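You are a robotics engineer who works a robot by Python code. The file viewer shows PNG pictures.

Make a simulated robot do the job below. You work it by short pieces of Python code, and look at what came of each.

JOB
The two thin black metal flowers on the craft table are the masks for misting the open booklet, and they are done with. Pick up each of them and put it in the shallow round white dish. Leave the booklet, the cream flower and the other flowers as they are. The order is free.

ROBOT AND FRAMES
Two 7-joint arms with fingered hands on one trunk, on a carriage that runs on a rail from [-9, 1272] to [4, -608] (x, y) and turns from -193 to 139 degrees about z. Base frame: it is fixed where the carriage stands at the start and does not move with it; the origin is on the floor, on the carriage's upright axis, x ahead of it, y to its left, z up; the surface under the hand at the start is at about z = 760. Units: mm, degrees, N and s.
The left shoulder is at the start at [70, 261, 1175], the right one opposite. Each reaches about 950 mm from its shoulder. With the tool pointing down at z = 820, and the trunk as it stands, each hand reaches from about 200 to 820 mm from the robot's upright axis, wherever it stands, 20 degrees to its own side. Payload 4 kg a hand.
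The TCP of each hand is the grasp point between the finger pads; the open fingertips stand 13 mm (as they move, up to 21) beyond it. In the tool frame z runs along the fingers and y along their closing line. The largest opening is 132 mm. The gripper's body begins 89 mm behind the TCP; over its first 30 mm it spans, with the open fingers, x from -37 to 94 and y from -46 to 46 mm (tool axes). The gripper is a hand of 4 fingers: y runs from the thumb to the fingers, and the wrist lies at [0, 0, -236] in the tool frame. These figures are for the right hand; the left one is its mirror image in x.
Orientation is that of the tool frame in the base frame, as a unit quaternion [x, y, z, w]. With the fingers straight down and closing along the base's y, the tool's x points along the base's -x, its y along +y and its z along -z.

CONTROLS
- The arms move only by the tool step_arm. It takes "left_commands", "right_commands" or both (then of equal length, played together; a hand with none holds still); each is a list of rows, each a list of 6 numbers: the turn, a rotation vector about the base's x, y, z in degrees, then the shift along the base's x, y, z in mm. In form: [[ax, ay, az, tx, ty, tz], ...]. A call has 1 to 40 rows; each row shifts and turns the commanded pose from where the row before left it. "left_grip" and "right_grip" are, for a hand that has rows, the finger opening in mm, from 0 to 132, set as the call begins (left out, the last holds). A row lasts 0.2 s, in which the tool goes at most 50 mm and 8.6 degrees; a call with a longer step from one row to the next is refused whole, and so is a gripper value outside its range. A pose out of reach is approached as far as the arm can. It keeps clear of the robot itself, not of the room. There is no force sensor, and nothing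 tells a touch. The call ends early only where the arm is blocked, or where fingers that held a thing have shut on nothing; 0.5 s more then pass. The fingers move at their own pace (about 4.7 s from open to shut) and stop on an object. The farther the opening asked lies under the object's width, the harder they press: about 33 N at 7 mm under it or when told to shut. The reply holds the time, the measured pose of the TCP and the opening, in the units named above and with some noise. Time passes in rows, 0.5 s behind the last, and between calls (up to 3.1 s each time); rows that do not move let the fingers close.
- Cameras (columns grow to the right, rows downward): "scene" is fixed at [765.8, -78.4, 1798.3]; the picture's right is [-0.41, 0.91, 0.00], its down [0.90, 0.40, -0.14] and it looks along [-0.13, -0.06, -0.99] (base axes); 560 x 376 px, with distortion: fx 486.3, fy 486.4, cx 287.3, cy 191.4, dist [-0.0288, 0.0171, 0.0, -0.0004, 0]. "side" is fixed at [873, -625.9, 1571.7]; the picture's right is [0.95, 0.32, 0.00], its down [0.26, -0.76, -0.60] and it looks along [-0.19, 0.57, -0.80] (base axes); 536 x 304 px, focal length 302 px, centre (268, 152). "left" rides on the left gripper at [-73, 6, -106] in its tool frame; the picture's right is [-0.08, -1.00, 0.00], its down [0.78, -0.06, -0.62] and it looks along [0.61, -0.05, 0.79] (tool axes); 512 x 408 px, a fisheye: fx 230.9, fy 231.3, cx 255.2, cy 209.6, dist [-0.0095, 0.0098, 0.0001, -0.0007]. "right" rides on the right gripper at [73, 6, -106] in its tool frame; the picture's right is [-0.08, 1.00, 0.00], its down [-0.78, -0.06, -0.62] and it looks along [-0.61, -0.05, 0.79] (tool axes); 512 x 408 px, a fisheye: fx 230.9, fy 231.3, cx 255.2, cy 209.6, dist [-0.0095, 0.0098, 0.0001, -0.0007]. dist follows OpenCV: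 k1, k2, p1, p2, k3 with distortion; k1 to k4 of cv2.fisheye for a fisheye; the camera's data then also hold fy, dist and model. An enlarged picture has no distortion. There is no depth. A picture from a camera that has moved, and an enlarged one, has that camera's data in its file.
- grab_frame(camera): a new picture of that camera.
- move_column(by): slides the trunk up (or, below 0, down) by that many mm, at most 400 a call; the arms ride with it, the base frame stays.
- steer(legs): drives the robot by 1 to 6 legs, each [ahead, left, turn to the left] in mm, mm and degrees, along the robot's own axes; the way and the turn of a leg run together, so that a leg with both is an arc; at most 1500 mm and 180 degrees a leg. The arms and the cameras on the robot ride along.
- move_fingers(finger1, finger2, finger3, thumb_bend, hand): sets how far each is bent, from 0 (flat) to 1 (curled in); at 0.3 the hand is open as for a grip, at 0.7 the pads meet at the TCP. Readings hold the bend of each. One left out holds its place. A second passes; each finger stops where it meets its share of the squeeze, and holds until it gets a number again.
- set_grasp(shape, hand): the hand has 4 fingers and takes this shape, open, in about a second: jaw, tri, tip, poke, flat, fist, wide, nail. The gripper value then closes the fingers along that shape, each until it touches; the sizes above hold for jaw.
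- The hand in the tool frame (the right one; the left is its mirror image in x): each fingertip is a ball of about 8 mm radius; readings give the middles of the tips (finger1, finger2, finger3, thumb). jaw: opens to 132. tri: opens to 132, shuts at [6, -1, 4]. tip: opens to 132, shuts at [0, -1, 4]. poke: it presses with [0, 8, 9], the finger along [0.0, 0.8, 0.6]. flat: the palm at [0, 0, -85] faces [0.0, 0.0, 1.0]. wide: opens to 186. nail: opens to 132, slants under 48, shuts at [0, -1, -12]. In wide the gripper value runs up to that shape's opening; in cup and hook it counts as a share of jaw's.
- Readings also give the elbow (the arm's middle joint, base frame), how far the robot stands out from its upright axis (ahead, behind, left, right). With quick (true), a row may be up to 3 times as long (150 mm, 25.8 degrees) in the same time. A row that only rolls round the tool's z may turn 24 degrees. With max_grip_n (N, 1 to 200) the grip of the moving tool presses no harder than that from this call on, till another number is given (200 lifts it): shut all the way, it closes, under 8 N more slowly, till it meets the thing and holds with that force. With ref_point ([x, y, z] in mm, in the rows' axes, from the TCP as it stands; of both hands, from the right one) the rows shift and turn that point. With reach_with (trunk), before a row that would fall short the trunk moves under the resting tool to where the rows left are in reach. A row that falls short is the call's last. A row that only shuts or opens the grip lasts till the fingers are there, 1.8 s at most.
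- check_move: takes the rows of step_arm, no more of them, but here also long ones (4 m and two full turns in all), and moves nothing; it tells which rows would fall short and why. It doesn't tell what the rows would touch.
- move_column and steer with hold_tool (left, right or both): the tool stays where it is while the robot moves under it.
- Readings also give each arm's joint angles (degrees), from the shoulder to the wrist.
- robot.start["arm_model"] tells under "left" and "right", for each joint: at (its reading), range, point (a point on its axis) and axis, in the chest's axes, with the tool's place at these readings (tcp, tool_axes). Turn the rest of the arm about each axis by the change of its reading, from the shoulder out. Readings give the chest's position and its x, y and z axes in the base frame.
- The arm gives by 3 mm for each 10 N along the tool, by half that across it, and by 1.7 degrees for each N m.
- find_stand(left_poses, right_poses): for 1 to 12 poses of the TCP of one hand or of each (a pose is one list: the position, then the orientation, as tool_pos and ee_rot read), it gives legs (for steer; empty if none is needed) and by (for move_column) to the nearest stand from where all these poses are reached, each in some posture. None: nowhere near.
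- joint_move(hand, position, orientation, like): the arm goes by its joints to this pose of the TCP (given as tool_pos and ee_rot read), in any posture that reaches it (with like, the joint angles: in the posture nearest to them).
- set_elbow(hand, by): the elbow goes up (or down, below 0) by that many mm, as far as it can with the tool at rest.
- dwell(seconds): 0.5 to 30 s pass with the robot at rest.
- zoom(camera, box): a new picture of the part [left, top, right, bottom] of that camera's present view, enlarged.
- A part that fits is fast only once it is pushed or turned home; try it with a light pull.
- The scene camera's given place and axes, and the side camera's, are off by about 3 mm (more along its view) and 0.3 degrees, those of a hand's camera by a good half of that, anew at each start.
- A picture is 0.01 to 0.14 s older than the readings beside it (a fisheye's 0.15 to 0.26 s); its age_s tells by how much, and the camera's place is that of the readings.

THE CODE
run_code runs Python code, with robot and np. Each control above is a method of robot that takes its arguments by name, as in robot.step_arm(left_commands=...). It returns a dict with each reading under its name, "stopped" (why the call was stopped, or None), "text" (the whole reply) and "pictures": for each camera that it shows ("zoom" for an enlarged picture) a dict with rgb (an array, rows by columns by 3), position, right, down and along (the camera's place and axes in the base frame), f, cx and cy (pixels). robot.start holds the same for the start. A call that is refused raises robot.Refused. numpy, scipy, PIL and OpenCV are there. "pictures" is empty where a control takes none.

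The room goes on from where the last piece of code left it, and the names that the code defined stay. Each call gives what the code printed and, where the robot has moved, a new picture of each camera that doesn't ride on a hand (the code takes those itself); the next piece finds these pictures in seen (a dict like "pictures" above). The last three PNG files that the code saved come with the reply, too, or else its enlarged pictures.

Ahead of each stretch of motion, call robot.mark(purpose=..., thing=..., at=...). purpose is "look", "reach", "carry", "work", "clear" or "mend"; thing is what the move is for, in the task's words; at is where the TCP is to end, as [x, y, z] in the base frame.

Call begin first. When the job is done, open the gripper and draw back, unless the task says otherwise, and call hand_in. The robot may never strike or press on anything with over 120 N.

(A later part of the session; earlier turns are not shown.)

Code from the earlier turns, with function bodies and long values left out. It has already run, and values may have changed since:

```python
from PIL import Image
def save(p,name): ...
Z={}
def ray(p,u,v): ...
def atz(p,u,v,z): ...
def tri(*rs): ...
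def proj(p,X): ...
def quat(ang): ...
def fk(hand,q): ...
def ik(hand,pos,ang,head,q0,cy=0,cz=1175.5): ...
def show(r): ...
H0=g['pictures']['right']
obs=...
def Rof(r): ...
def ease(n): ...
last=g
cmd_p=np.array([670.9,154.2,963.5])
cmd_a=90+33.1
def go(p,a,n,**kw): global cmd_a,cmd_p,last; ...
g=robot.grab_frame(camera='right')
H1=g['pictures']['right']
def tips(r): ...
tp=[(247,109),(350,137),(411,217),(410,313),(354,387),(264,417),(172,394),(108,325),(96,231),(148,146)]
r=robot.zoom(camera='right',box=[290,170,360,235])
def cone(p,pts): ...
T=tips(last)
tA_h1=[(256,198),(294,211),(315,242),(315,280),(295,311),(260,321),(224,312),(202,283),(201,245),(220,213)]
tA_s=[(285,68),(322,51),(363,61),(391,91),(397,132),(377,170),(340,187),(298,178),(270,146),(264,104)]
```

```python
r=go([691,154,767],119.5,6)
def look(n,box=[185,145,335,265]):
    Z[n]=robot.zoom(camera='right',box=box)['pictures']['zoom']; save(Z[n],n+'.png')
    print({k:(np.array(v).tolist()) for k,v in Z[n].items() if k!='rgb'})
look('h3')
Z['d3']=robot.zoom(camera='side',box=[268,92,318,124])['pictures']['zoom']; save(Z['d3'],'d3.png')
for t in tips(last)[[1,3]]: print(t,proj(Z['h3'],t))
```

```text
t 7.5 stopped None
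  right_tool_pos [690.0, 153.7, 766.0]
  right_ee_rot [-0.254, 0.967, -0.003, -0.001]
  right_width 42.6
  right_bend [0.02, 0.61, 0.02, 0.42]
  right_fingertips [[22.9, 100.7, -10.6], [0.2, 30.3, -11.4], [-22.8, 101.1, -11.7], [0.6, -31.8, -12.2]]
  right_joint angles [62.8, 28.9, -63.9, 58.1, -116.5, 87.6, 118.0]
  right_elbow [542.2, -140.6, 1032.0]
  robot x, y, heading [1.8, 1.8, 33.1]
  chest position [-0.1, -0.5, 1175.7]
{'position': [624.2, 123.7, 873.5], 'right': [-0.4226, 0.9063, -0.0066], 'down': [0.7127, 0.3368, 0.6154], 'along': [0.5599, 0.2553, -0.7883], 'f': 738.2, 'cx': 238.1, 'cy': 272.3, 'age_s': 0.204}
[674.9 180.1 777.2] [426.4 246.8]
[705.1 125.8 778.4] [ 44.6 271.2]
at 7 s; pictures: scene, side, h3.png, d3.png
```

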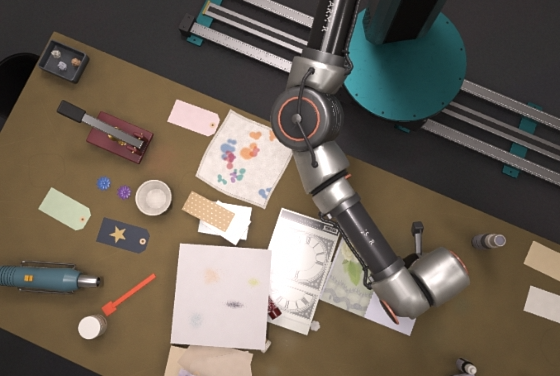

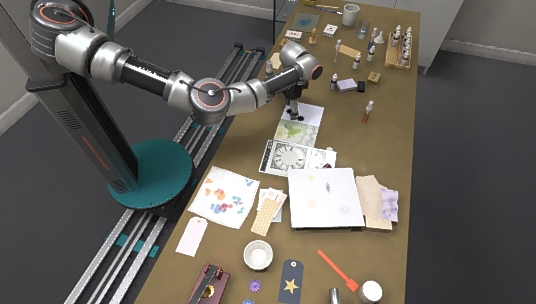

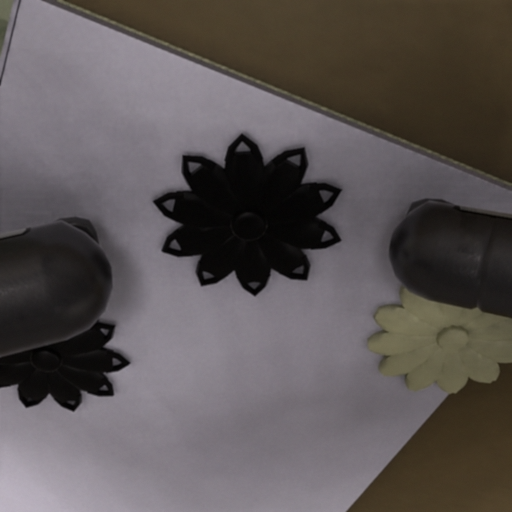

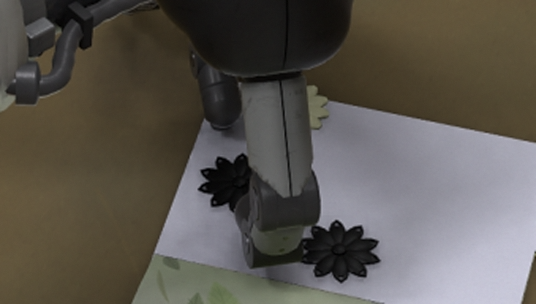

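```python
t3=[(242,133),(305,147),(342,190),(341,240),(309,280),(254,296),(200,286),(161,251),(153,201),(182,154)]
for k,tt in (('h1',tA_h1),('h2b',tp),('h3',t3)):
    for z in (758,761,764,767):
        P=np.array([atz(Z[k],*t,z) for t in tt]); c=P.mean(0); print(k,z,c,round(np.linalg.norm(P-c,axis=1).mean(),2))
print(np.array([tri(ray(Z['h1'],*a),ray(Z['h2b'],*b),ray(Z['h3'],*c))[0] for a,b,c in zip(tA_h1,tp,t3)]))
print(tri(ray(Z['h1'],258.5,263.5),ray(Z['h2b'],257,279),ray(Z['h3'],249,227)))
# nail tips: on tool plane x=-1.1 as seen
Rr=Rof(last); p0=np.array(last['right_tool_pos'])
for uv in [(92,222),(98,238),(412,203),(408,213)]:
    o,d=ray(Z['h3'],*uv); o=Rr.inv().apply(o-p0); d=Rr.inv().apply(d)
    print(uv,[o+d*(x-o[0])/d[0] for x in (-1,2,5)])
```

```text
h1 758 [691.6 156.9 758. ] 17.41
h1 761 [690.8 156.5 761. ] 17.25
h1 764 [690.  156.1 764. ] 17.08
h1 767 [689.2 155.8 767. ] 16.91
h2b 758 [691.9 156.2 758. ] 17.65
h2b 761 [690.7 155.6 761. ] 17.33
h2b 764 [689.5 155.1 764. ] 17.0
h2b 767 [688.3 154.5 767. ] 16.68
h3 758 [694.3 157.8 758. ] 18.41
h3 761 [692.5 156.9 761. ] 17.93
h3 764 [690.7 156.  764. ] 17.45
h3 767 [688.8 155.1 767. ] 16.97
[[674.6 147.  765.5]
 [672.8 157.7 764.5]
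 [676.8 166.8 765.8]
 [685.9 171.9 765.7]
 [696.4 171.1 765.6]
 [703.6 163.4 766.5]
 [706.3 153.3 765.7]
 [702.  143.9 765.5]
 [692.9 138.9 765.2]
 [683.1 140.1 763.7]]
(array([688.9, 155.3, 768.1]), [np.float64(0.5516070594467327), np.float64(0.716030960872131), np.float64(0.3063453162776109)])
(92, 222) [array([ -1. , -26.8,   3.9]), array([  2. , -25.5,  -0.7]), array([  5. , -24.2,  -5.2])]
(98, 238) [array([ -1. , -24.9,  -1.3]), array([  2. , -23.7,  -5.7]), array([  5. , -22.4, -10. ])]
(412, 203) [array([-1. , 30.8,  3.4]), array([ 2. , 29.8, -1.1]), array([ 5. , 28.7, -5.7])]
(408, 213) [array([-1. , 29.5,  0.3]), array([ 2. , 28.6, -4.1]), array([ 5. , 27.6, -8.5])]
at 7 s; pictures: none, as the robot has not moved
```

```python
r=go([690.8,153.8,762.5],119.5,2)
look('h4')
```

```text
t 8.1 stopped None
  right_tool_pos [690.0, 152.6, 761.6]
  right_ee_rot [-0.254, 0.967, -0.003, -0.001]
  right_width 42.6
  right_bend [0.02, 0.61, 0.02, 0.42]
  right_fingertips [[22.9, 100.7, -10.6], [0.2, 30.3, -11.4], [-22.8, 101.1, -11.7], [0.6, -31.8, -12.2]]
  right_joint angles [62.4, 28.9, -63.9, 58.1, -116.6, 87.2, 118.1]
  right_elbow [543.8, -142.1, 1028.1]
  robot x, y, heading [1.8, 1.8, 33.1]
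  chest position [0.0, -0.4, 1175.7]
{'position': [624.1, 123.4, 868.1], 'right': [-0.4222, 0.9065, -0.005], 'down': [0.713, 0.3355, 0.6158], 'along': [0.5598, 0.2565, -0.788], 'f': 738.2, 'cx': 238.1, 'cy': 272.3, 'age_s': 0.185}
at 8 s; pictures: scene, side, h4.png
```

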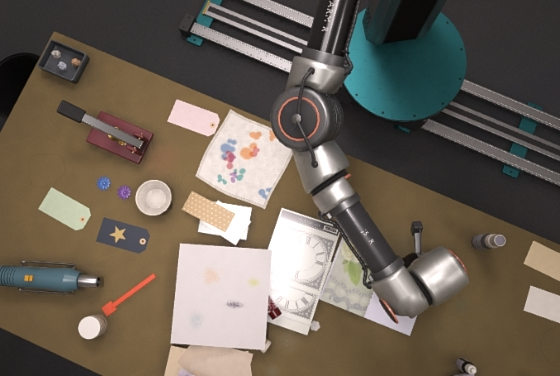

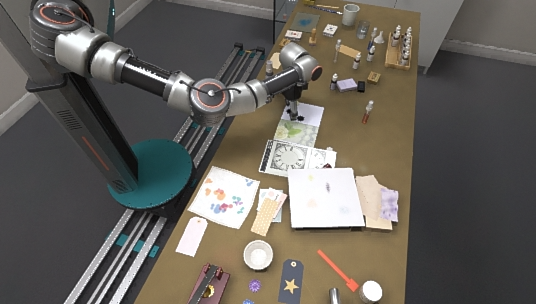

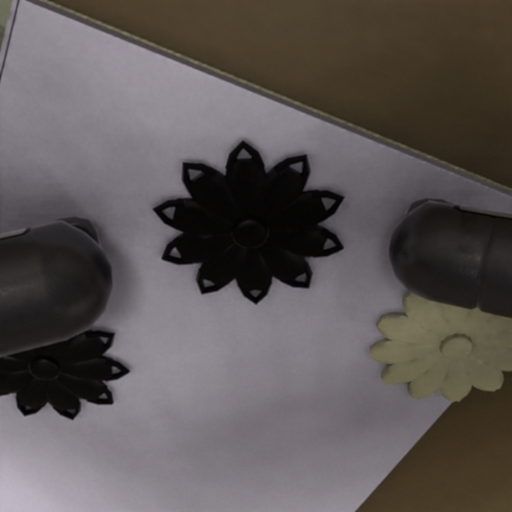

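```python
import cv2
look('h5')
X=np.array([tri(ray(Z['h1'],*a),ray(Z['h2b'],*b),ray(Z['h3'],*c))[0] for a,b,c in zip(tA_h1,tp,t3)]).mean(0)
for k in ('h3','h4','h5'): print(k,proj(Z[k],X))
def gray(k): return cv2.cvtColor(Z[k]['rgb'].astype('uint8'),cv2.COLOR_RGB2GRAY)
def blob(k,seed,th=45):
    m=(cv2.GaussianBlur(gray(k),(3,3),0)<th).astype('uint8'); n,l,st,c=cv2.connectedComponentsWithStats(m); i=l[seed[1],seed[0]]
    return c[i],st[i]
for k in ('h3','h4','h5'): print(k,blob(k,(250,230)))
Z['d4']=robot.zoom(camera='side',box=[268,92,318,124])['pictures']['zoom']; save(Z['d4'],'d4.png')
print(last['text'])
```

```text
{'position': [624.1, 123.4, 868.1], 'right': [-0.4222, 0.9065, -0.005], 'down': [0.713, 0.3355, 0.6158], 'along': [0.5598, 0.2565, -0.788], 'f': 738.2, 'cx': 238.1, 'cy': 272.3, 'age_s': 0.185}
h3 [248.9 219. ]
h4 [249.6 237.4]
h5 [249.6 237.4]
h3 (array([249. , 215.9]), array([  154,   134,   187,   161, 17586], dtype=int32))
h4 (array([250.2, 223.3]), array([  154,   141,   190,   162, 17955], dtype=int32))
h5 (array([250.2, 223.3]), array([  154,   141,   190,   162, 18002], dtype=int32))
t: 8.1
left_tool_pos: [382.6, 566.7, 997.1]
left_ee_rot: [-0.285, 0.959, 0.0, 0.0]
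left_width: 131.8
left_shape: jaw
left_bend: [0.3, 0.3, 0.3, 0.3]
left_fingertips: [[-23.2, 74.5, 5.3], [0.0, 73.5, 5.0], [23.3, 74.0, 5.1], [-0.3, -76.1, 4.7]]
left_joint angles: [76.5, 35.7, -55.2, 74.1, -109.1, 112.1, -58.7]
left_elbow: [70.6, 590.0, 1119.1]
right_tool_pos: [690.0, 152.6, 761.6]
right_ee_rot: [-0.254, 0.967, -0.003, -0.001]
right_width: 42.6
right_shape: nail
right_bend: [0.02, 0.61, 0.02, 0.42]
right_fingertips: [[22.9, 100.7, -10.6], [0.2, 30.3, -11.4], [-22.8, 101.1, -11.7], [0.6, -31.8, -12.2]]
right_joint angles: [62.4, 28.9, -63.9, 58.1, -116.6, 87.2, 118.1]
right_elbow: [543.8, -142.1, 1028.1]
right joints allow a turn about the tool's z of: [60.0, -290.0]
trunk travel left (down, up): [-652.0, 288.0]
robot x, y, heading: [1.8, 1.8, 33.1]
stands out: [902.0, 544.0, 1314.0, 754.0]
chest position: [0.0, -0.4, 1175.7]
chest axes: [[0.838, 0.5457, 0.0], [-0.5457, 0.838, 0.0], [0.0, 0.0, 1.0]]
at 8 s; pictures: h5.png, d4.png
```

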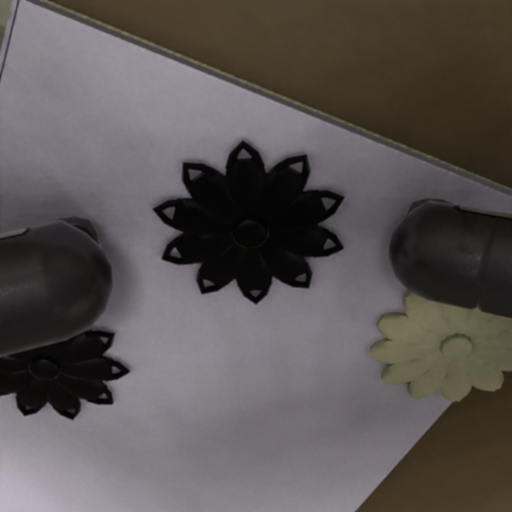

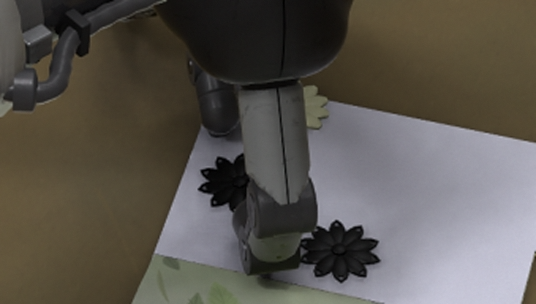

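```python
last=robot.step_arm(right_commands=[[0,0,0,0,0,-2.0],[0]*6,[0]*6]); cmd_p=cmd_p+[0,0,-2]; show(last)
look('h6'); print(proj(Z['h6'],X),blob('h6',(250,240)))
Z['d5']=robot.zoom(camera='side',box=[268,92,318,124])['pictures']['zoom']; save(Z['d5'],'d5.png')
```

```text
t 8.8 stopped None
  right_tool_pos [689.3, 153.9, 759.1]
  right_ee_rot [-0.254, 0.967, -0.002, 0.0]
  right_width 42.5
  right_bend [0.02, 0.61, 0.02, 0.42]
  right_fingertips [[22.9, 100.7, -10.6], [0.2, 30.3, -11.4], [-22.8, 101.1, -11.7], [0.6, -31.8, -12.2]]
  right_joint angles [62.4, 28.7, -63.9, 57.6, -116.6, 86.9, 117.8]
  right_elbow [541.6, -142.7, 1028.8]
  robot x, y, heading [1.8, 1.8, 33.1]
  chest position [-0.3, -0.5, 1175.7]
{'position': [624.2, 123.5, 866.3], 'right': [-0.4242, 0.9056, -0.0036], 'down': [0.7129, 0.3364, 0.6153], 'along': [0.5585, 0.2585, -0.7882], 'f': 738.2, 'cx': 238.1, 'cy': 272.3, 'age_s': 0.182}
[247.6 243.4] (array([249.2, 233.7]), array([  151,   151,   193,   163, 18413], dtype=int32))
at 9 s; pictures: scene, side, h6.png, d5.png
```

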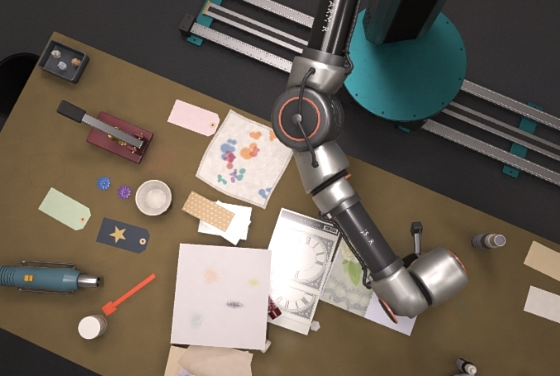

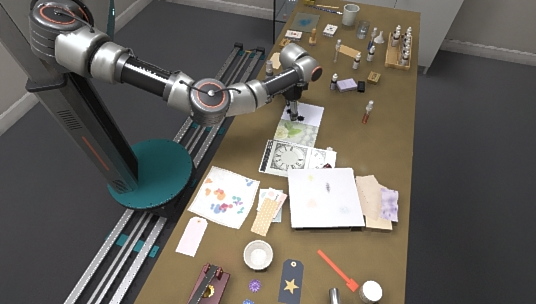

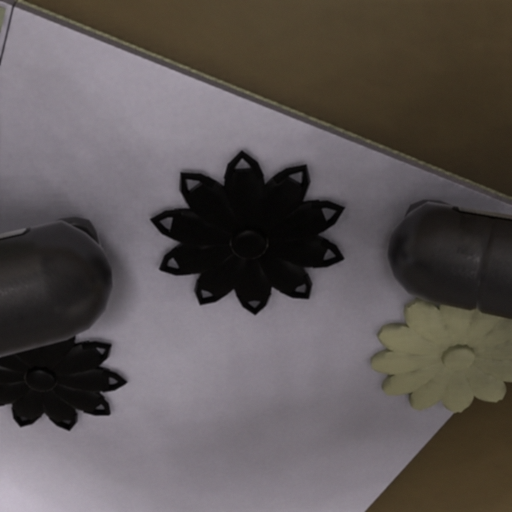

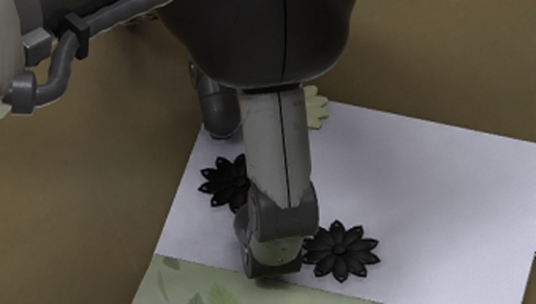

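```python
def bright(p,n,g=2.2):
    a=np.clip((p['rgb']/255.)**0.7*255*1.3,0,255).astype('uint8'); Image.fromarray(a).save(n)
Z['th2']=robot.zoom(camera='right',box=[160,180,230,245])['pictures']['zoom']
Z['fi2']=robot.zoom(camera='right',box=[290,170,360,235])['pictures']['zoom']
bright(Z['th2'],'th2.png'); bright(Z['fi2'],'fi2.png')
def edge(k,u,v0,v1):
    c=gray(k)[v0:v1,u-3:u+4].astype(float).mean(1); c=(c-c[:3].mean())/(c[-3:].mean()-c[:3].mean()); return round(v1-c.sum(),2)
for k in ('h3','h4','h6'): print(k,edge(k,430,190,212),edge(k,75,208,228))
t6=[(242,149),(307,164),(345,207),(345,258),(311,298),(255,315),(199,305),(159,269),(150,219),(180,171)]
for z in (756,758,760,762,764):
    P=np.array([atz(Z['h6'],*t,z) for t in t6]); c=P.mean(0); print(z,c,round(np.linalg.norm(P-c,axis=1).mean(),2))
Z['d6']=robot.zoom(camera='side',box=[283,110,307,125])['pictures']['zoom']; bright(Z['d6'],'d6.png')
```

```text
h3 201.56 217.08
h4 201.99 216.76
h6 201.9 215.92
756 [694.5 158.2 756. ] 18.48
758 [693.2 157.6 758. ] 18.14
760 [691.9 157.  760. ] 17.81
762 [690.7 156.3 762. ] 17.47
764 [689.4 155.7 764. ] 17.14
at 9 s; pictures: th2.png, fi2.png, d6.png
```

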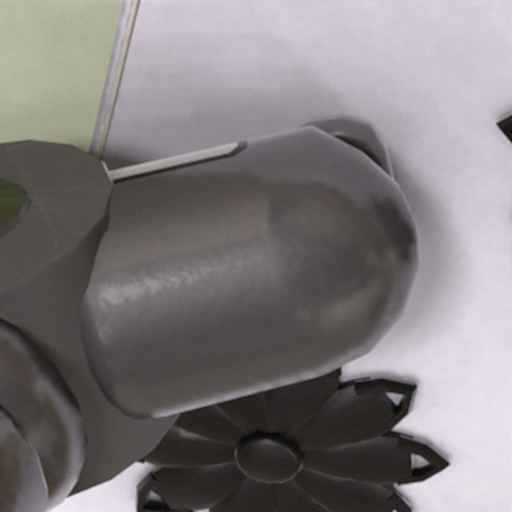

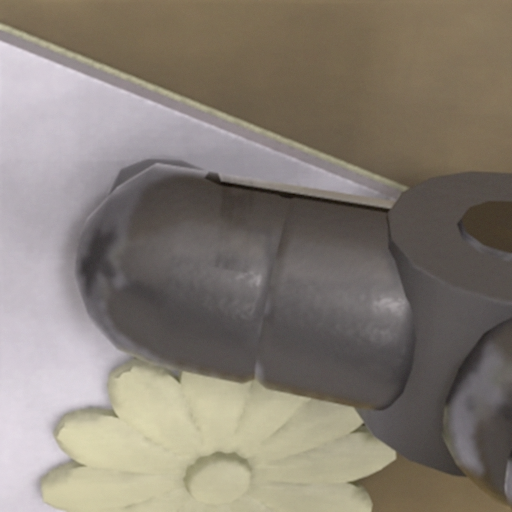

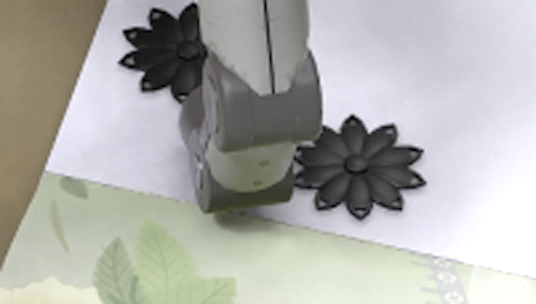

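```python
Z['w1']=robot.zoom(camera='right',box=[130,110,390,370])['pictures']['zoom']
Image.fromarray(Z['w1']['rgb'].astype('uint8')).resize((1280,1280),Image.BICUBIC).save('w1.png')
Image.fromarray(Z['h2']['rgb'].astype('uint8')).resize((1280,1280),Image.BICUBIC).save('w2.png')
Image.fromarray(Z['h1']['rgb'].astype('uint8')).resize((1280,1280),Image.BICUBIC).save('w3.png')
```

```text
at 9 s; pictures: w1.png, w2.png, w3.png
```

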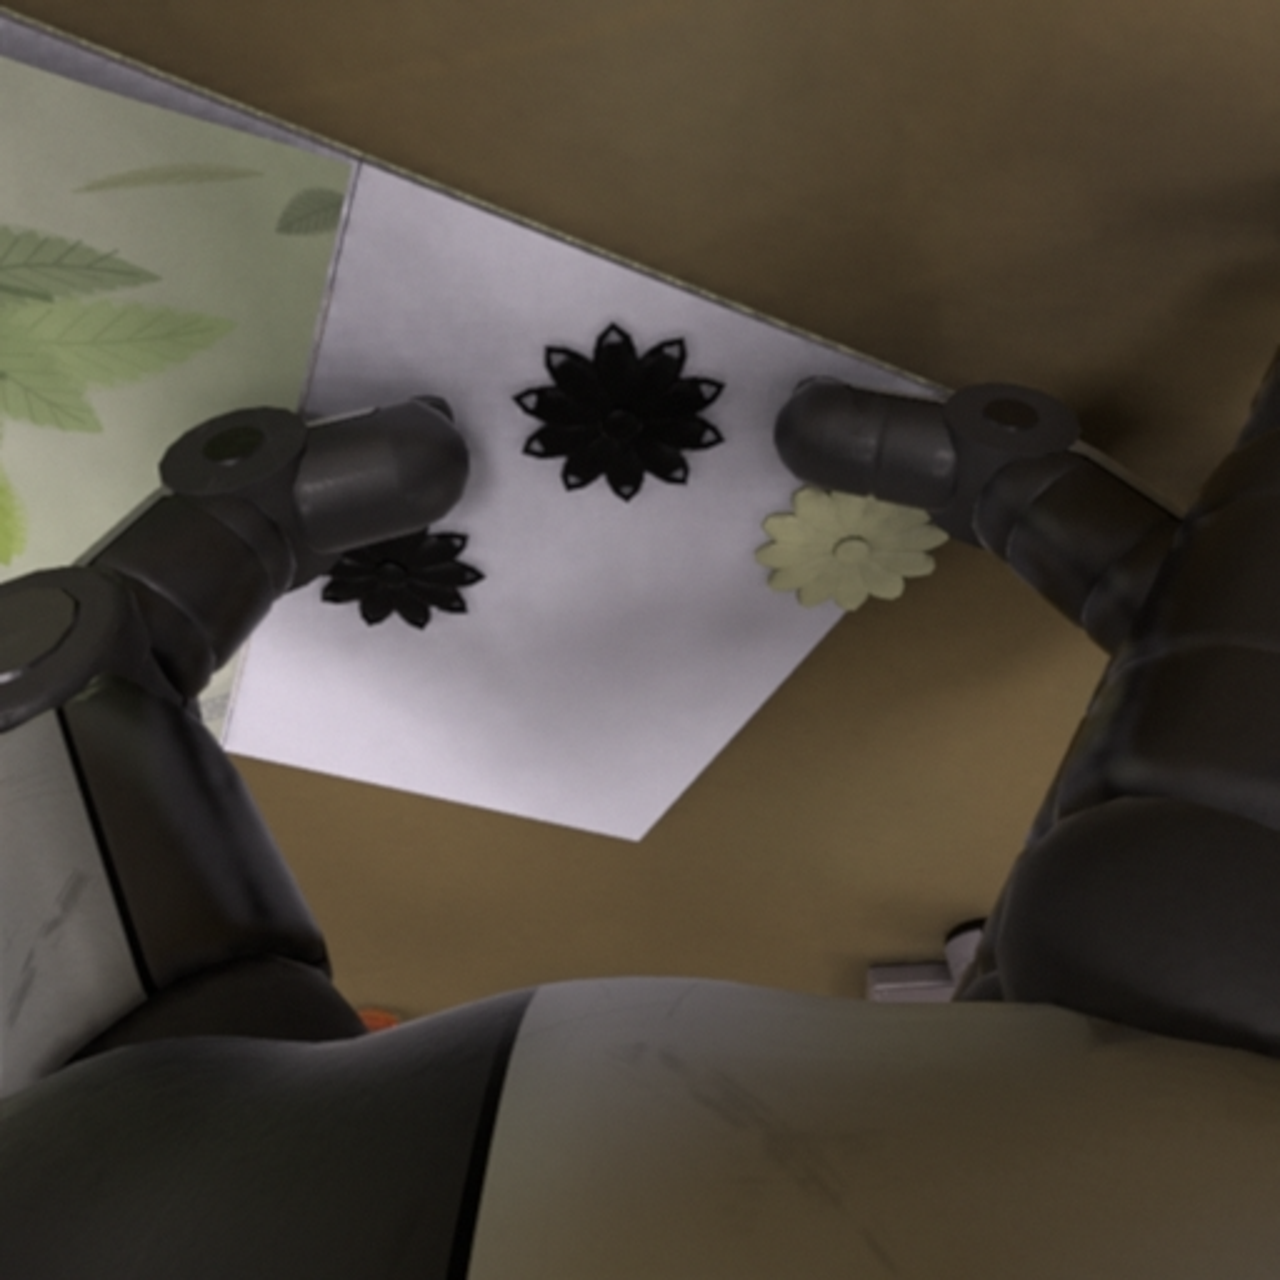

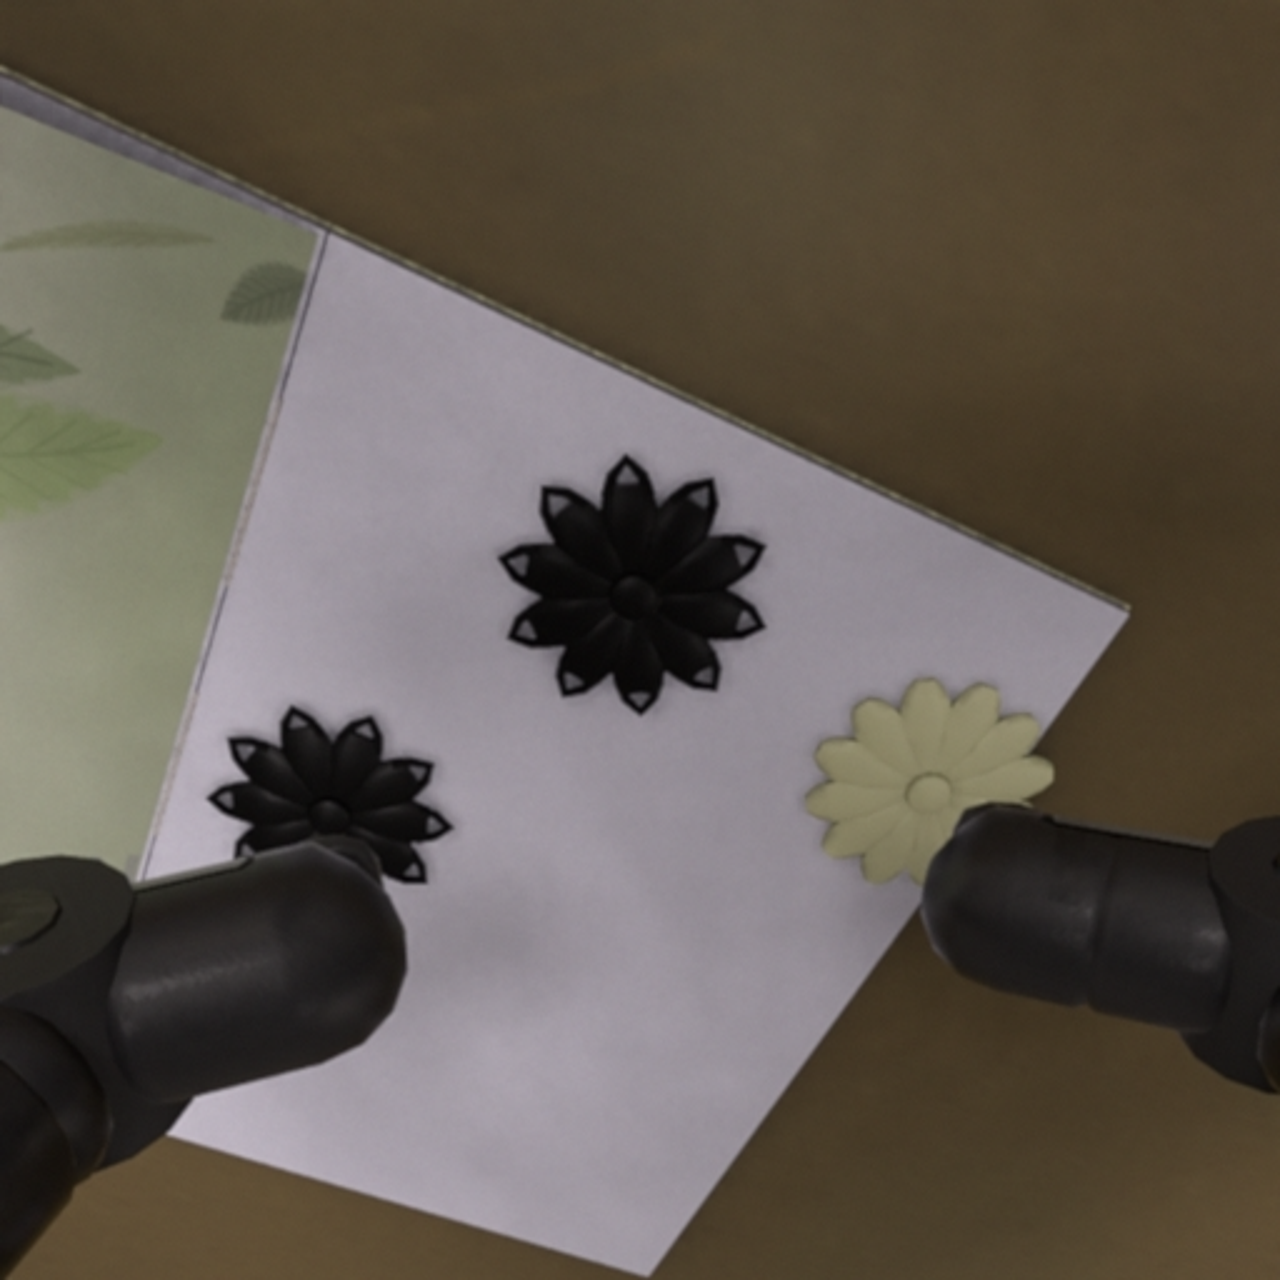

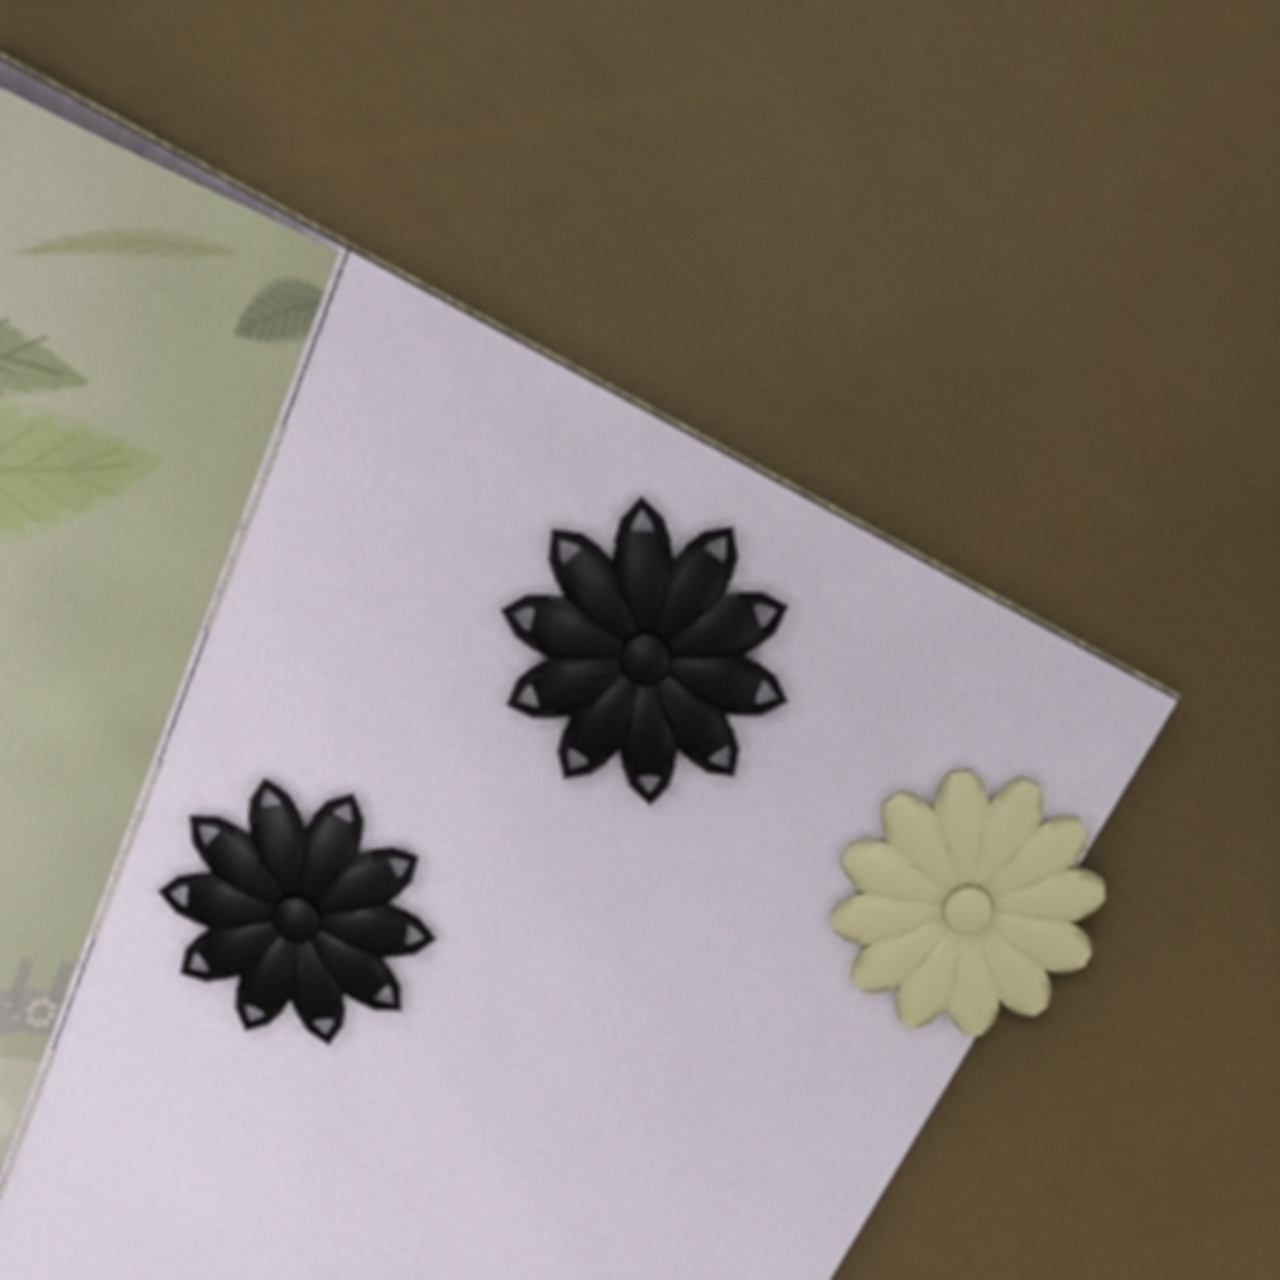

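```python
s=lambda u,v:((u+.5)/2.5-.5,(v+.5)/2.5-.5)
F={'spine':{'w1':s(361,164),'h2':s(329,235),'h1':s(349,251)},'far':{'w1':s(639,841),'h2':s(649,1277)},'cream':{'w1':s(853,550),'h2':s(930,794),'h1':s(968,910)},'leaf':{'w1':s(276,233),'h2':s(220,320),'h1':s(234,333)},'leaf2':{'w1':s(236,326),'h2':s(162,442),'h1':s(160,462)},'Btip':{'w1':s(485,576),'h2':s(454,827),'h1':s(435,938)}}
for n,o in F.items():
    x,e=tri(*[ray(Z[k],*v) for k,v in o.items()]); print(n,x,np.array(e))
Rr=Rof(last); p0=np.array(last['right_tool_pos'])
for nm,uv,x in [('thumb ip',s(235,443),10),('finger dip',s(1010,413),8)]:
    o,d=ray(Z['w1'],*uv); o=Rr.inv().apply(o-p0); d=Rr.inv().apply(d); print(nm,o+d*(x-o[0])/d[0])
for z in (758,760,762,764):
    c=[atz(Z['w1'],*s(*uv),z) for uv in [(361,164),(226,750),(639,841)]]
    print(z,np.linalg.norm(c[0]-c[1]),np.linalg.norm(c[1]-c[2]))
print(np.linalg.norm(atz(Z['d_fl'],186,55.5,762)-atz(Z['d_fl'],431,105,762)), np.linalg.norm(atz(Z['s_mid'],527.5,194.5,762)-atz(Z['s_mid'],487,303.5,762)))
```

```text
spine [668.7 109.3 762.8] [0.1 0.3 0.4]
far [805.8 216.2 763.6] [0.3 0.3]
cream [697.3 204.  763.9] [0.4 0.6 0.3]
leaf [681.1 101.9 765.2] [0.1 0.3 0.4]
leaf2 [696.3  99.7 766.4] [0.  0.3 0.4]
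Btip [732.1 148.7 762.7] [0.2 0.4 0.4]
thumb ip [ 10.  -49.8 -20.2]
finger dip [  8.   51.9 -21.3]
758 148.41828497025884 106.9672962989335
760 145.6774117482782 104.99190763228651
762 142.93653852629728 103.01651896563952
764 140.1956653043165 101.04113029899256
140.45660075195318 139.3620884767154
at 9 s; pictures: none, as the robot has not moved
```

```python
last=robot.step_arm(right_commands=[[0,0,0,0,0,-1.5],[0]*6,[0]*6]); cmd_p=cmd_p+[0,0,-1.5]; show(last)
look('h7'); print(proj(Z['h7'],X),blob('h7',(250,240)),edge('h7',430,190,212),edge('h7',75,208,228))
```

```text
t 9.5 stopped None
  right_tool_pos [689.2, 154.1, 758.7]
  right_ee_rot [-0.255, 0.967, -0.001, -0.001]
  right_width 42.7
  right_bend [0.02, 0.61, 0.02, 0.42]
  right_fingertips [[22.9, 100.7, -10.6], [0.0, 28.8, -11.3], [-22.8, 101.1, -11.7], [-0.3, -31.9, -13.1]]
  right_joint angles [62.3, 28.7, -63.9, 57.6, -116.6, 86.8, 117.8]
  right_elbow [541.6, -142.7, 1028.8]
  robot x, y, heading [1.8, 1.8, 33.1]
  chest position [-0.5, -0.6, 1175.7]
{'position': [624.1, 123.6, 865.8], 'right': [-0.4241, 0.9056, -0.0026], 'down': [0.7129, 0.3356, 0.6157], 'along': [0.5586, 0.2593, -0.7879], 'f': 738.2, 'cx': 238.1, 'cy': 272.3, 'age_s': 0.18}
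[246.3 245. ] (array([247.7, 235.8]), array([  150,   153,   193,   163, 18363], dtype=int32)) 202.92 217.68
at 10 s; pictures: scene, side, h7.png
```

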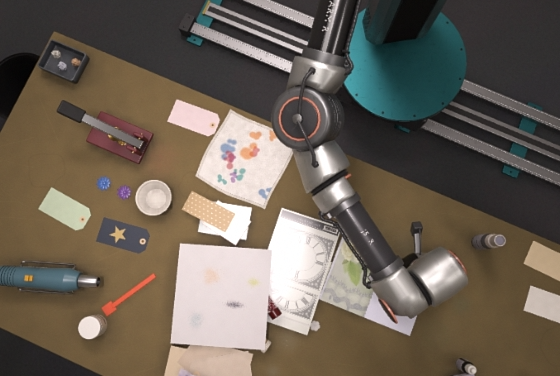

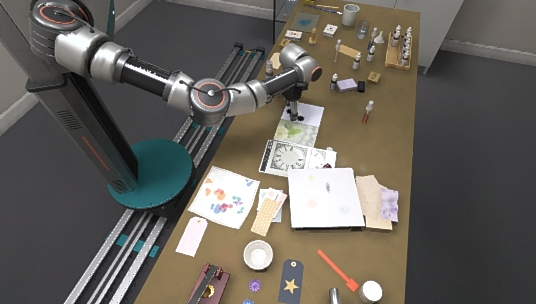

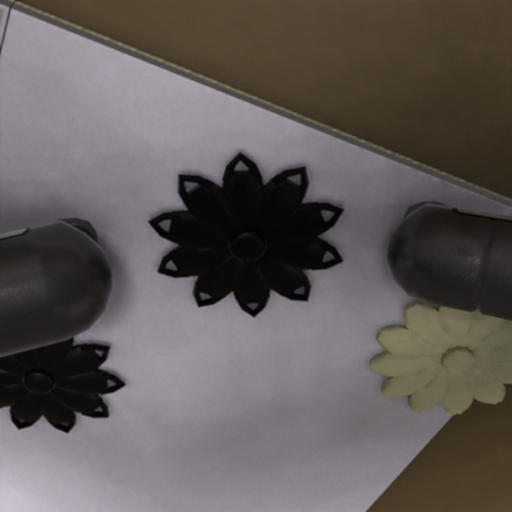

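```python
last=robot.step_arm(right_commands=[[0]*6],right_grip=0,max_grip_n=5); show(last)
look('h8')
```

```text
t 11.4 stopped None
  right_tool_pos [689.6, 155.9, 760.7]
  right_ee_rot [-0.255, 0.967, 0.003, -0.001]
  right_width 23.3
  right_bend [0.08, 0.69, 0.08, 0.5]
  right_fingertips [[23.1, 93.7, -5.2], [0.1, 18.8, -11.6], [-23.2, 93.8, -4.7], [-0.1, -24.1, -12.2]]
  right_joint angles [62.2, 28.8, -63.7, 57.7, -116.2, 86.6, 117.6]
  right_elbow [541.6, -142.7, 1028.8]
  robot x, y, heading [1.8, 1.9, 33.1]
  chest position [0.0, -0.1, 1174.2]
{'position': [624.3, 124.0, 867.7], 'right': [-0.4236, 0.9059, 0.008], 'down': [0.7163, 0.3294, 0.6152], 'along': [0.5546, 0.2663, -0.7883], 'f': 738.2, 'cx': 238.1, 'cy': 272.3, 'age_s': 0.207}
at 11 s; pictures: scene, side, h8.png
```

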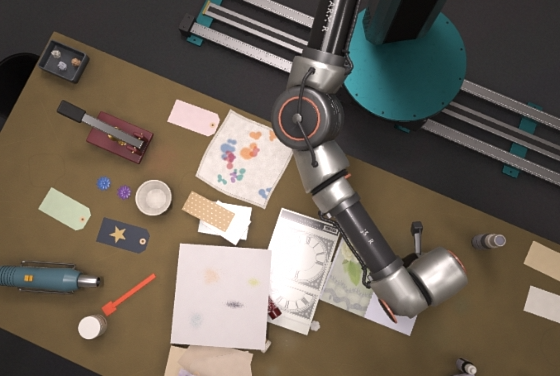

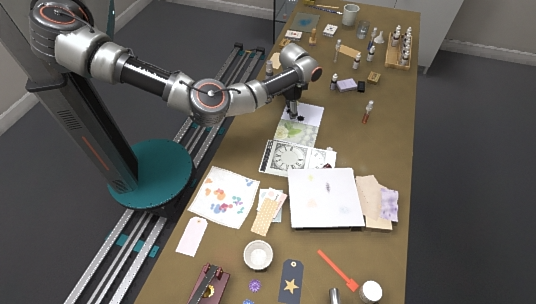

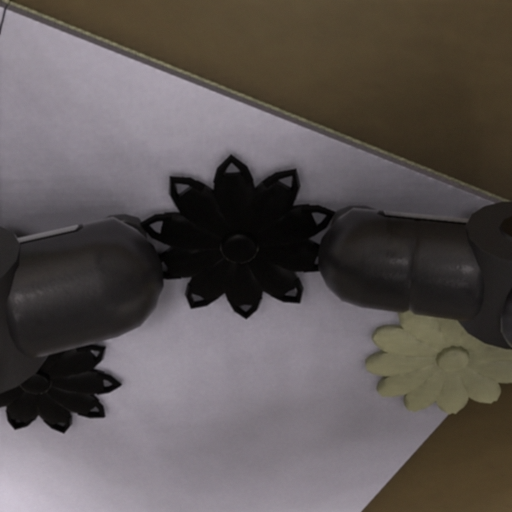

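```python
Z['h9']=robot.zoom(camera='right',box=[210,165,300,240])['pictures']['zoom']; bright(Z['h9'],'h9.png'); print(Z['h9']['position'])
Z['d7']=robot.zoom(camera='side',box=[268,92,318,124])['pictures']['zoom']; bright(Z['d7'],'d7.png')
Z['h9b']=robot.zoom(camera='right',box=[380,120,480,230])['pictures']['zoom']; bright(Z['h9b'],'h9b.png')
```

```text
[624.3 124.  867.7]
at 11 s; pictures: h9.png, d7.png, h9b.png
```

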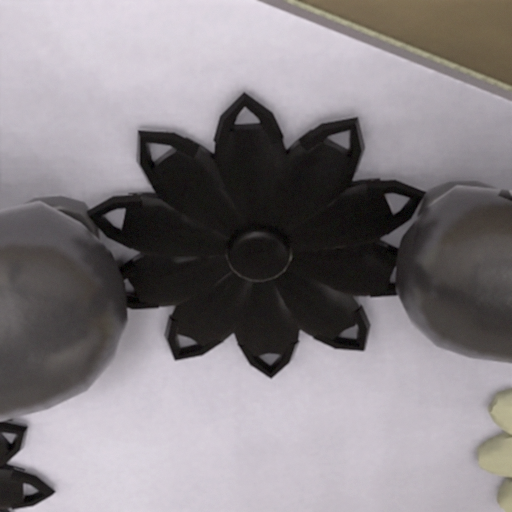

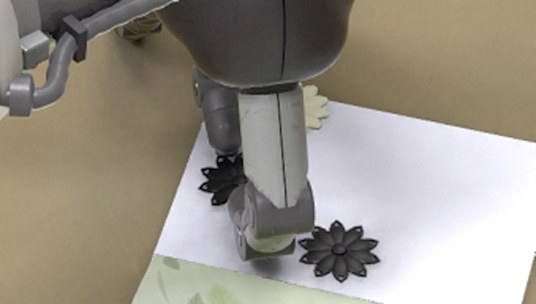

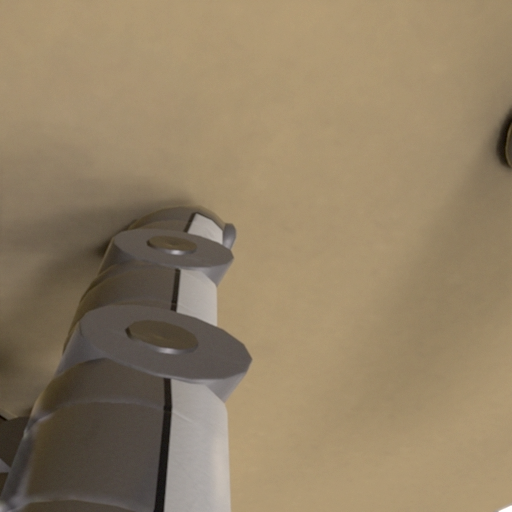

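```python
robot.mark(purpose='carry',thing='first black metal flower',at=[763,-392,785])
last=robot.step_arm(right_commands=[[0]*6,[0,0,0,0,0,4]]+[[0,0,0,0,0,8]]*4); cmd_p=cmd_p+[0,0,36]; show(last)
look('h10')
Z['d8']=robot.zoom(camera='side',box=[268,88,324,124])['pictures']['zoom']; bright(Z['d8'],'d8.png')
```

```text
t 13.2 stopped None
  right_tool_pos [689.5, 153.9, 793.2]
  right_ee_rot [-0.253, 0.967, -0.003, 0.0]
  right_width 22.9
  right_bend [0.13, 0.69, 0.13, 0.5]
  right_fingertips [[23.3, 90.0, -2.3], [0.1, 18.8, -11.6], [-22.7, 90.2, -2.0], [0.0, -22.6, -12.3]]
  right_joint angles [64.5, 30.0, -63.5, 60.8, -115.5, 90.3, 119.2]
  right_elbow [546.8, -145.0, 1041.0]
  robot x, y, heading [1.8, 1.8, 33.1]
  chest position [0.8, -0.0, 1176.2]
{'position': [624.9, 122.1, 899.4], 'right': [-0.4228, 0.9062, -0.0064], 'down': [0.7128, 0.3369, 0.6152], 'along': [0.5597, 0.2555, -0.7884], 'f': 738.2, 'cx': 238.1, 'cy': 272.3, 'age_s': 0.184}
at 13 s; pictures: scene, side, h10.png, d8.png
```

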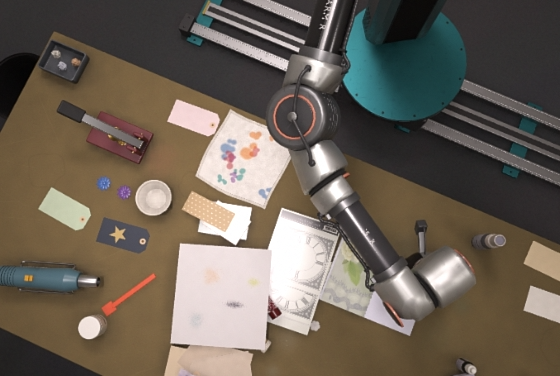

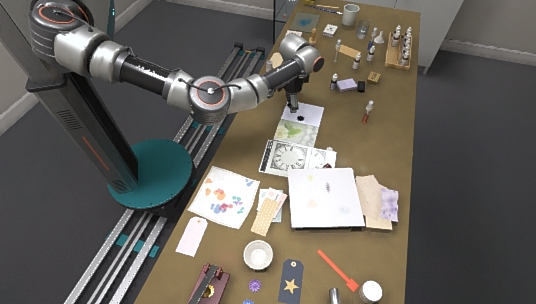

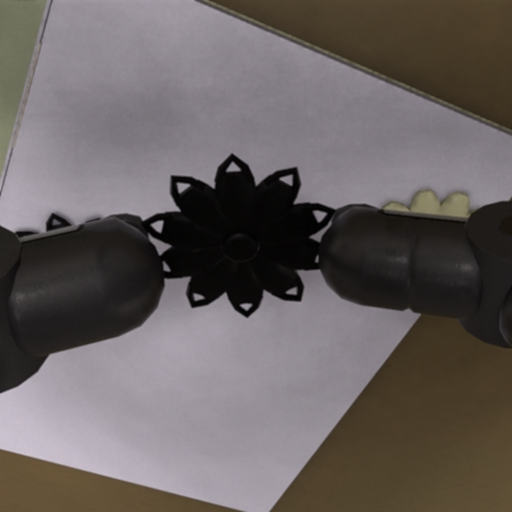

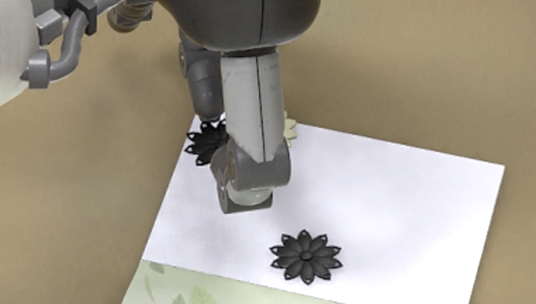

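```python
def arc_rows(p,a,n,c1,c2,pad=0):
    P=[cmd_p,np.array(c1,float),np.array(c2,float),np.array(p,float)]
    u=np.linspace(0,1,400)[:,None]
    B=(1-u)**3*P[0]+3*(1-u)**2*u*P[1]+3*(1-u)*u**2*P[2]+u**3*P[3]
    L=np.r_[0,np.cumsum(np.linalg.norm(np.diff(B,axis=0),axis=1))]
    sv=np.r_[0,np.cumsum(ease(n))]
    Q=np.array([np.interp(sv*L[-1],L,B[:,i]) for i in range(3)]).T
    rows=[[0,0,float((a-cmd_a)*w)]+[float(v) for v in d] for w,d in zip(ease(n),np.diff(Q,axis=0))]+[[0]*6]*pad
    return rows,Q
tgt=[764,-393,828]
rows,Q=arc_rows(tgt,119.5,19,cmd_p+[0,-40,95],[745,-330,870],pad=1)
print(Q, np.linalg.norm(np.diff(Q,axis=0),axis=1).max())
c=robot.check_move(right_commands=rows); print(c['text'])
if 'every row is in reach' in c['text']:
    last=robot.step_arm(right_commands=rows); cmd_p=np.array(tgt,float); show(last)
    look('k1',[165,90,345,270])
    Z['d9']=robot.zoom(camera='side',box=[208,205,318,280])['pictures']['zoom']; save(Z['d9'],'d9.png')
```

```text
[[ 690.8  153.8  795. ]
 [ 690.8  151.8  799.1]
 [ 691.3  143.8  809.5]
 [ 692.6  127.5  822. ]
 [ 695.   103.1  833.6]
 [ 698.3   72.   843.3]
 [ 702.3   35.9  851. ]
 [ 707.    -4.2  856.6]
 [ 712.2  -46.9  860.4]
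 [ 717.8  -91.3  862.5]
 [ 723.5 -136.1  863. ]
 [ 729.4 -180.5  862.1]
 [ 735.3 -223.2  859.8]
 [ 741.1 -263.4  856.5]
 [ 746.6 -300.   852.2]
 [ 751.7 -331.8  847. ]
 [ 756.3 -358.   841.3]
 [ 760.2 -377.4  835.4]
 [ 762.9 -389.2  830.3]
 [ 764.  -393.   828. ]] 45.23647958717124
every row is in reach
right fingertips at the last pose, as now bent (base frame): [[699.0, -326.0, 829.0], [754.0, -376.0, 838.0], [739.0, -303.0, 829.0], [775.0, -413.0, 839.0]]
t 17.4 stopped None
  right_tool_pos [762.6, -393.0, 827.4]
  right_ee_rot [-0.254, 0.967, -0.003, -0.002]
  right_width 22.9
  right_bend [0.13, 0.69, 0.13, 0.5]
  right_fingertips [[23.3, 90.0, -2.3], [0.7, 18.2, -11.4], [-22.7, 90.2, -2.0], [0.5, -24.0, -12.3]]
  right_joint angles [43.0, 84.7, -57.1, 59.5, -86.4, 76.0, 66.8]
  right_elbow [447.0, -459.6, 1140.8]
  robot x, y, heading [1.8, 1.8, 33.1]
  chest position [0.7, 0.1, 1176.2]
{'position': [696.9, -425.5, 934.4], 'right': [-0.4247, 0.9053, -0.0039], 'down': [0.7126, 0.337, 0.6153], 'along': [0.5584, 0.2585, -0.7883], 'f': 560.7, 'cx': 256.4, 'cy': 346.5, 'age_s': 0.186}
at 17 s; pictures: scene, side, k1.png, d9.png
```

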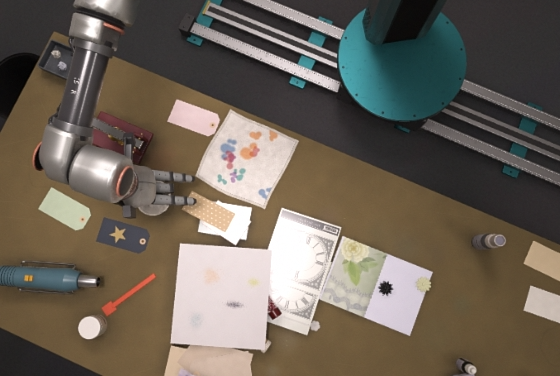

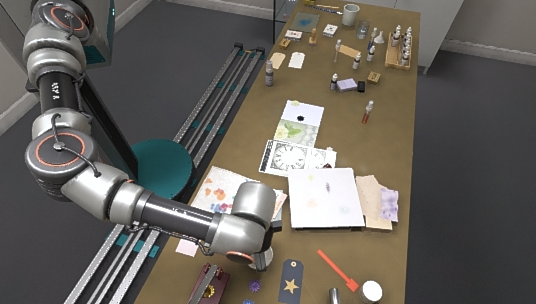

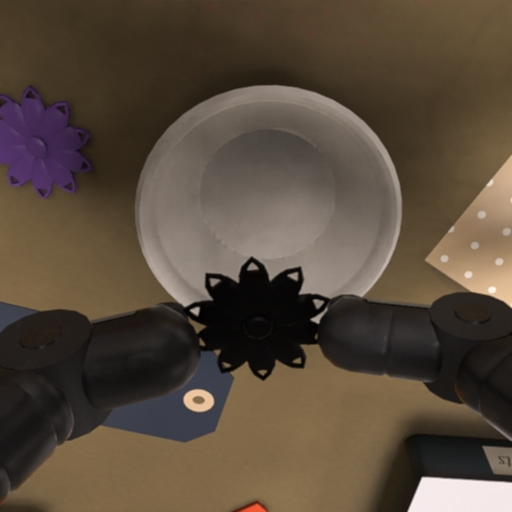

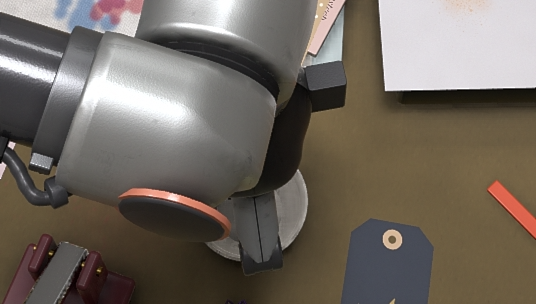

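```python
def circ(p,pts,z):
    P=np.array([atz(p,*q,z) for q in pts])[:,:2]; A=np.c_[2*P,np.ones(len(P))]; x=np.linalg.lstsq(A,(P**2).sum(1),rcond=None)[0]
    r=np.sqrt(x[2]+x[:2]@x[:2]); return x[:2],round(float(r),2),round(float(np.std(np.linalg.norm(P-x[:2],axis=1))),2)
rim=[(135,210),(143,170),(170,124),(210,98),(267,85),(325,97),(372,132),(395,172),(402,210),(395,252),(370,290),(165,289),(143,252)]
flo=[(200,196),(267,129),(335,195),(220,149),(315,148),(316,241),(220,241)]
rim_s=[(175,203),(272,105),(368,200),(272,297)]; flo_s=[(232,207),(285,154),(338,207),(285,260)]
rim_d=[(159,152),(381,150),(270,40),(270,263)]
for z in (778,782,786,790): print('rim',z,circ(Z['k1'],rim,z),circ(Z['s_dish'],rim_s,z),circ(Z['d_dish'],rim_d,z))
for z in (760,764,768): print('floor',z,circ(Z['k1'],flo,z),circ(Z['s_dish'],flo_s,z))
Rr=Rof(last); p0=np.array(last['right_tool_pos'])
def intool(k,uv,x):
    o,d=ray(Z[k],*uv); o=Rr.inv().apply(o-p0); d=Rr.inv().apply(d); return o+d*(x-o[0])/d[0]
for nm,uv,x in [('thumb ip',(41,335),10),('thumb ip low',(50,310),10),('finger dip',(471,314),8),('dip low',(463,293),8),('flower',(259,327),-1)]: print(nm,intool('k1',uv,x))
Z['s4']=robot.zoom(camera='scene',box=[365,245,445,315])['pictures']['zoom']; save(Z['s4'],'s4.png')
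```

```text
rim 778 (array([ 764.7, -390.4]), 40.15, 0.25) (array([ 760.3, -391.8]), 38.25, 0.08) (array([ 766.1, -391.1]), 38.21, 0.01)
rim 782 (array([ 763. , -391.3]), 39.13, 0.24) (array([ 760.3, -390.5]), 38.1, 0.08) (array([ 766.6, -392.2]), 38.02, 0.01)
rim 786 (array([ 761.3, -392.2]), 38.1, 0.24) (array([ 760.4, -389.3]), 37.95, 0.08) (array([ 767.2, -393.4]), 37.82, 0.01)
rim 790 (array([ 759.5, -393.1]), 37.07, 0.23) (array([ 760.4, -388.1]), 37.8, 0.08) (array([ 767.7, -394.6]), 37.63, 0.01)
floor 760 (array([ 763.6, -390.9]), 22.23, 0.19) (array([ 760.3, -391.2]), 21.43, 0.09)
floor 764 (array([ 762. , -391.7]), 21.72, 0.19) (array([ 760.3, -390. ]), 21.35, 0.09)
floor 768 (array([ 760.5, -392.5]), 21.21, 0.18) (array([ 760.4, -388.8]), 21.26, 0.09)
thumb ip [ 10.  -44.1 -17.7]
thumb ip low [ 10.  -44.9  -8.9]
finger dip [  8.   40.6 -16.8]
dip low [ 8.  41.2 -9.4]
flower [-1.  -1.4 -4.5]
at 17 s; pictures: s4.png
```

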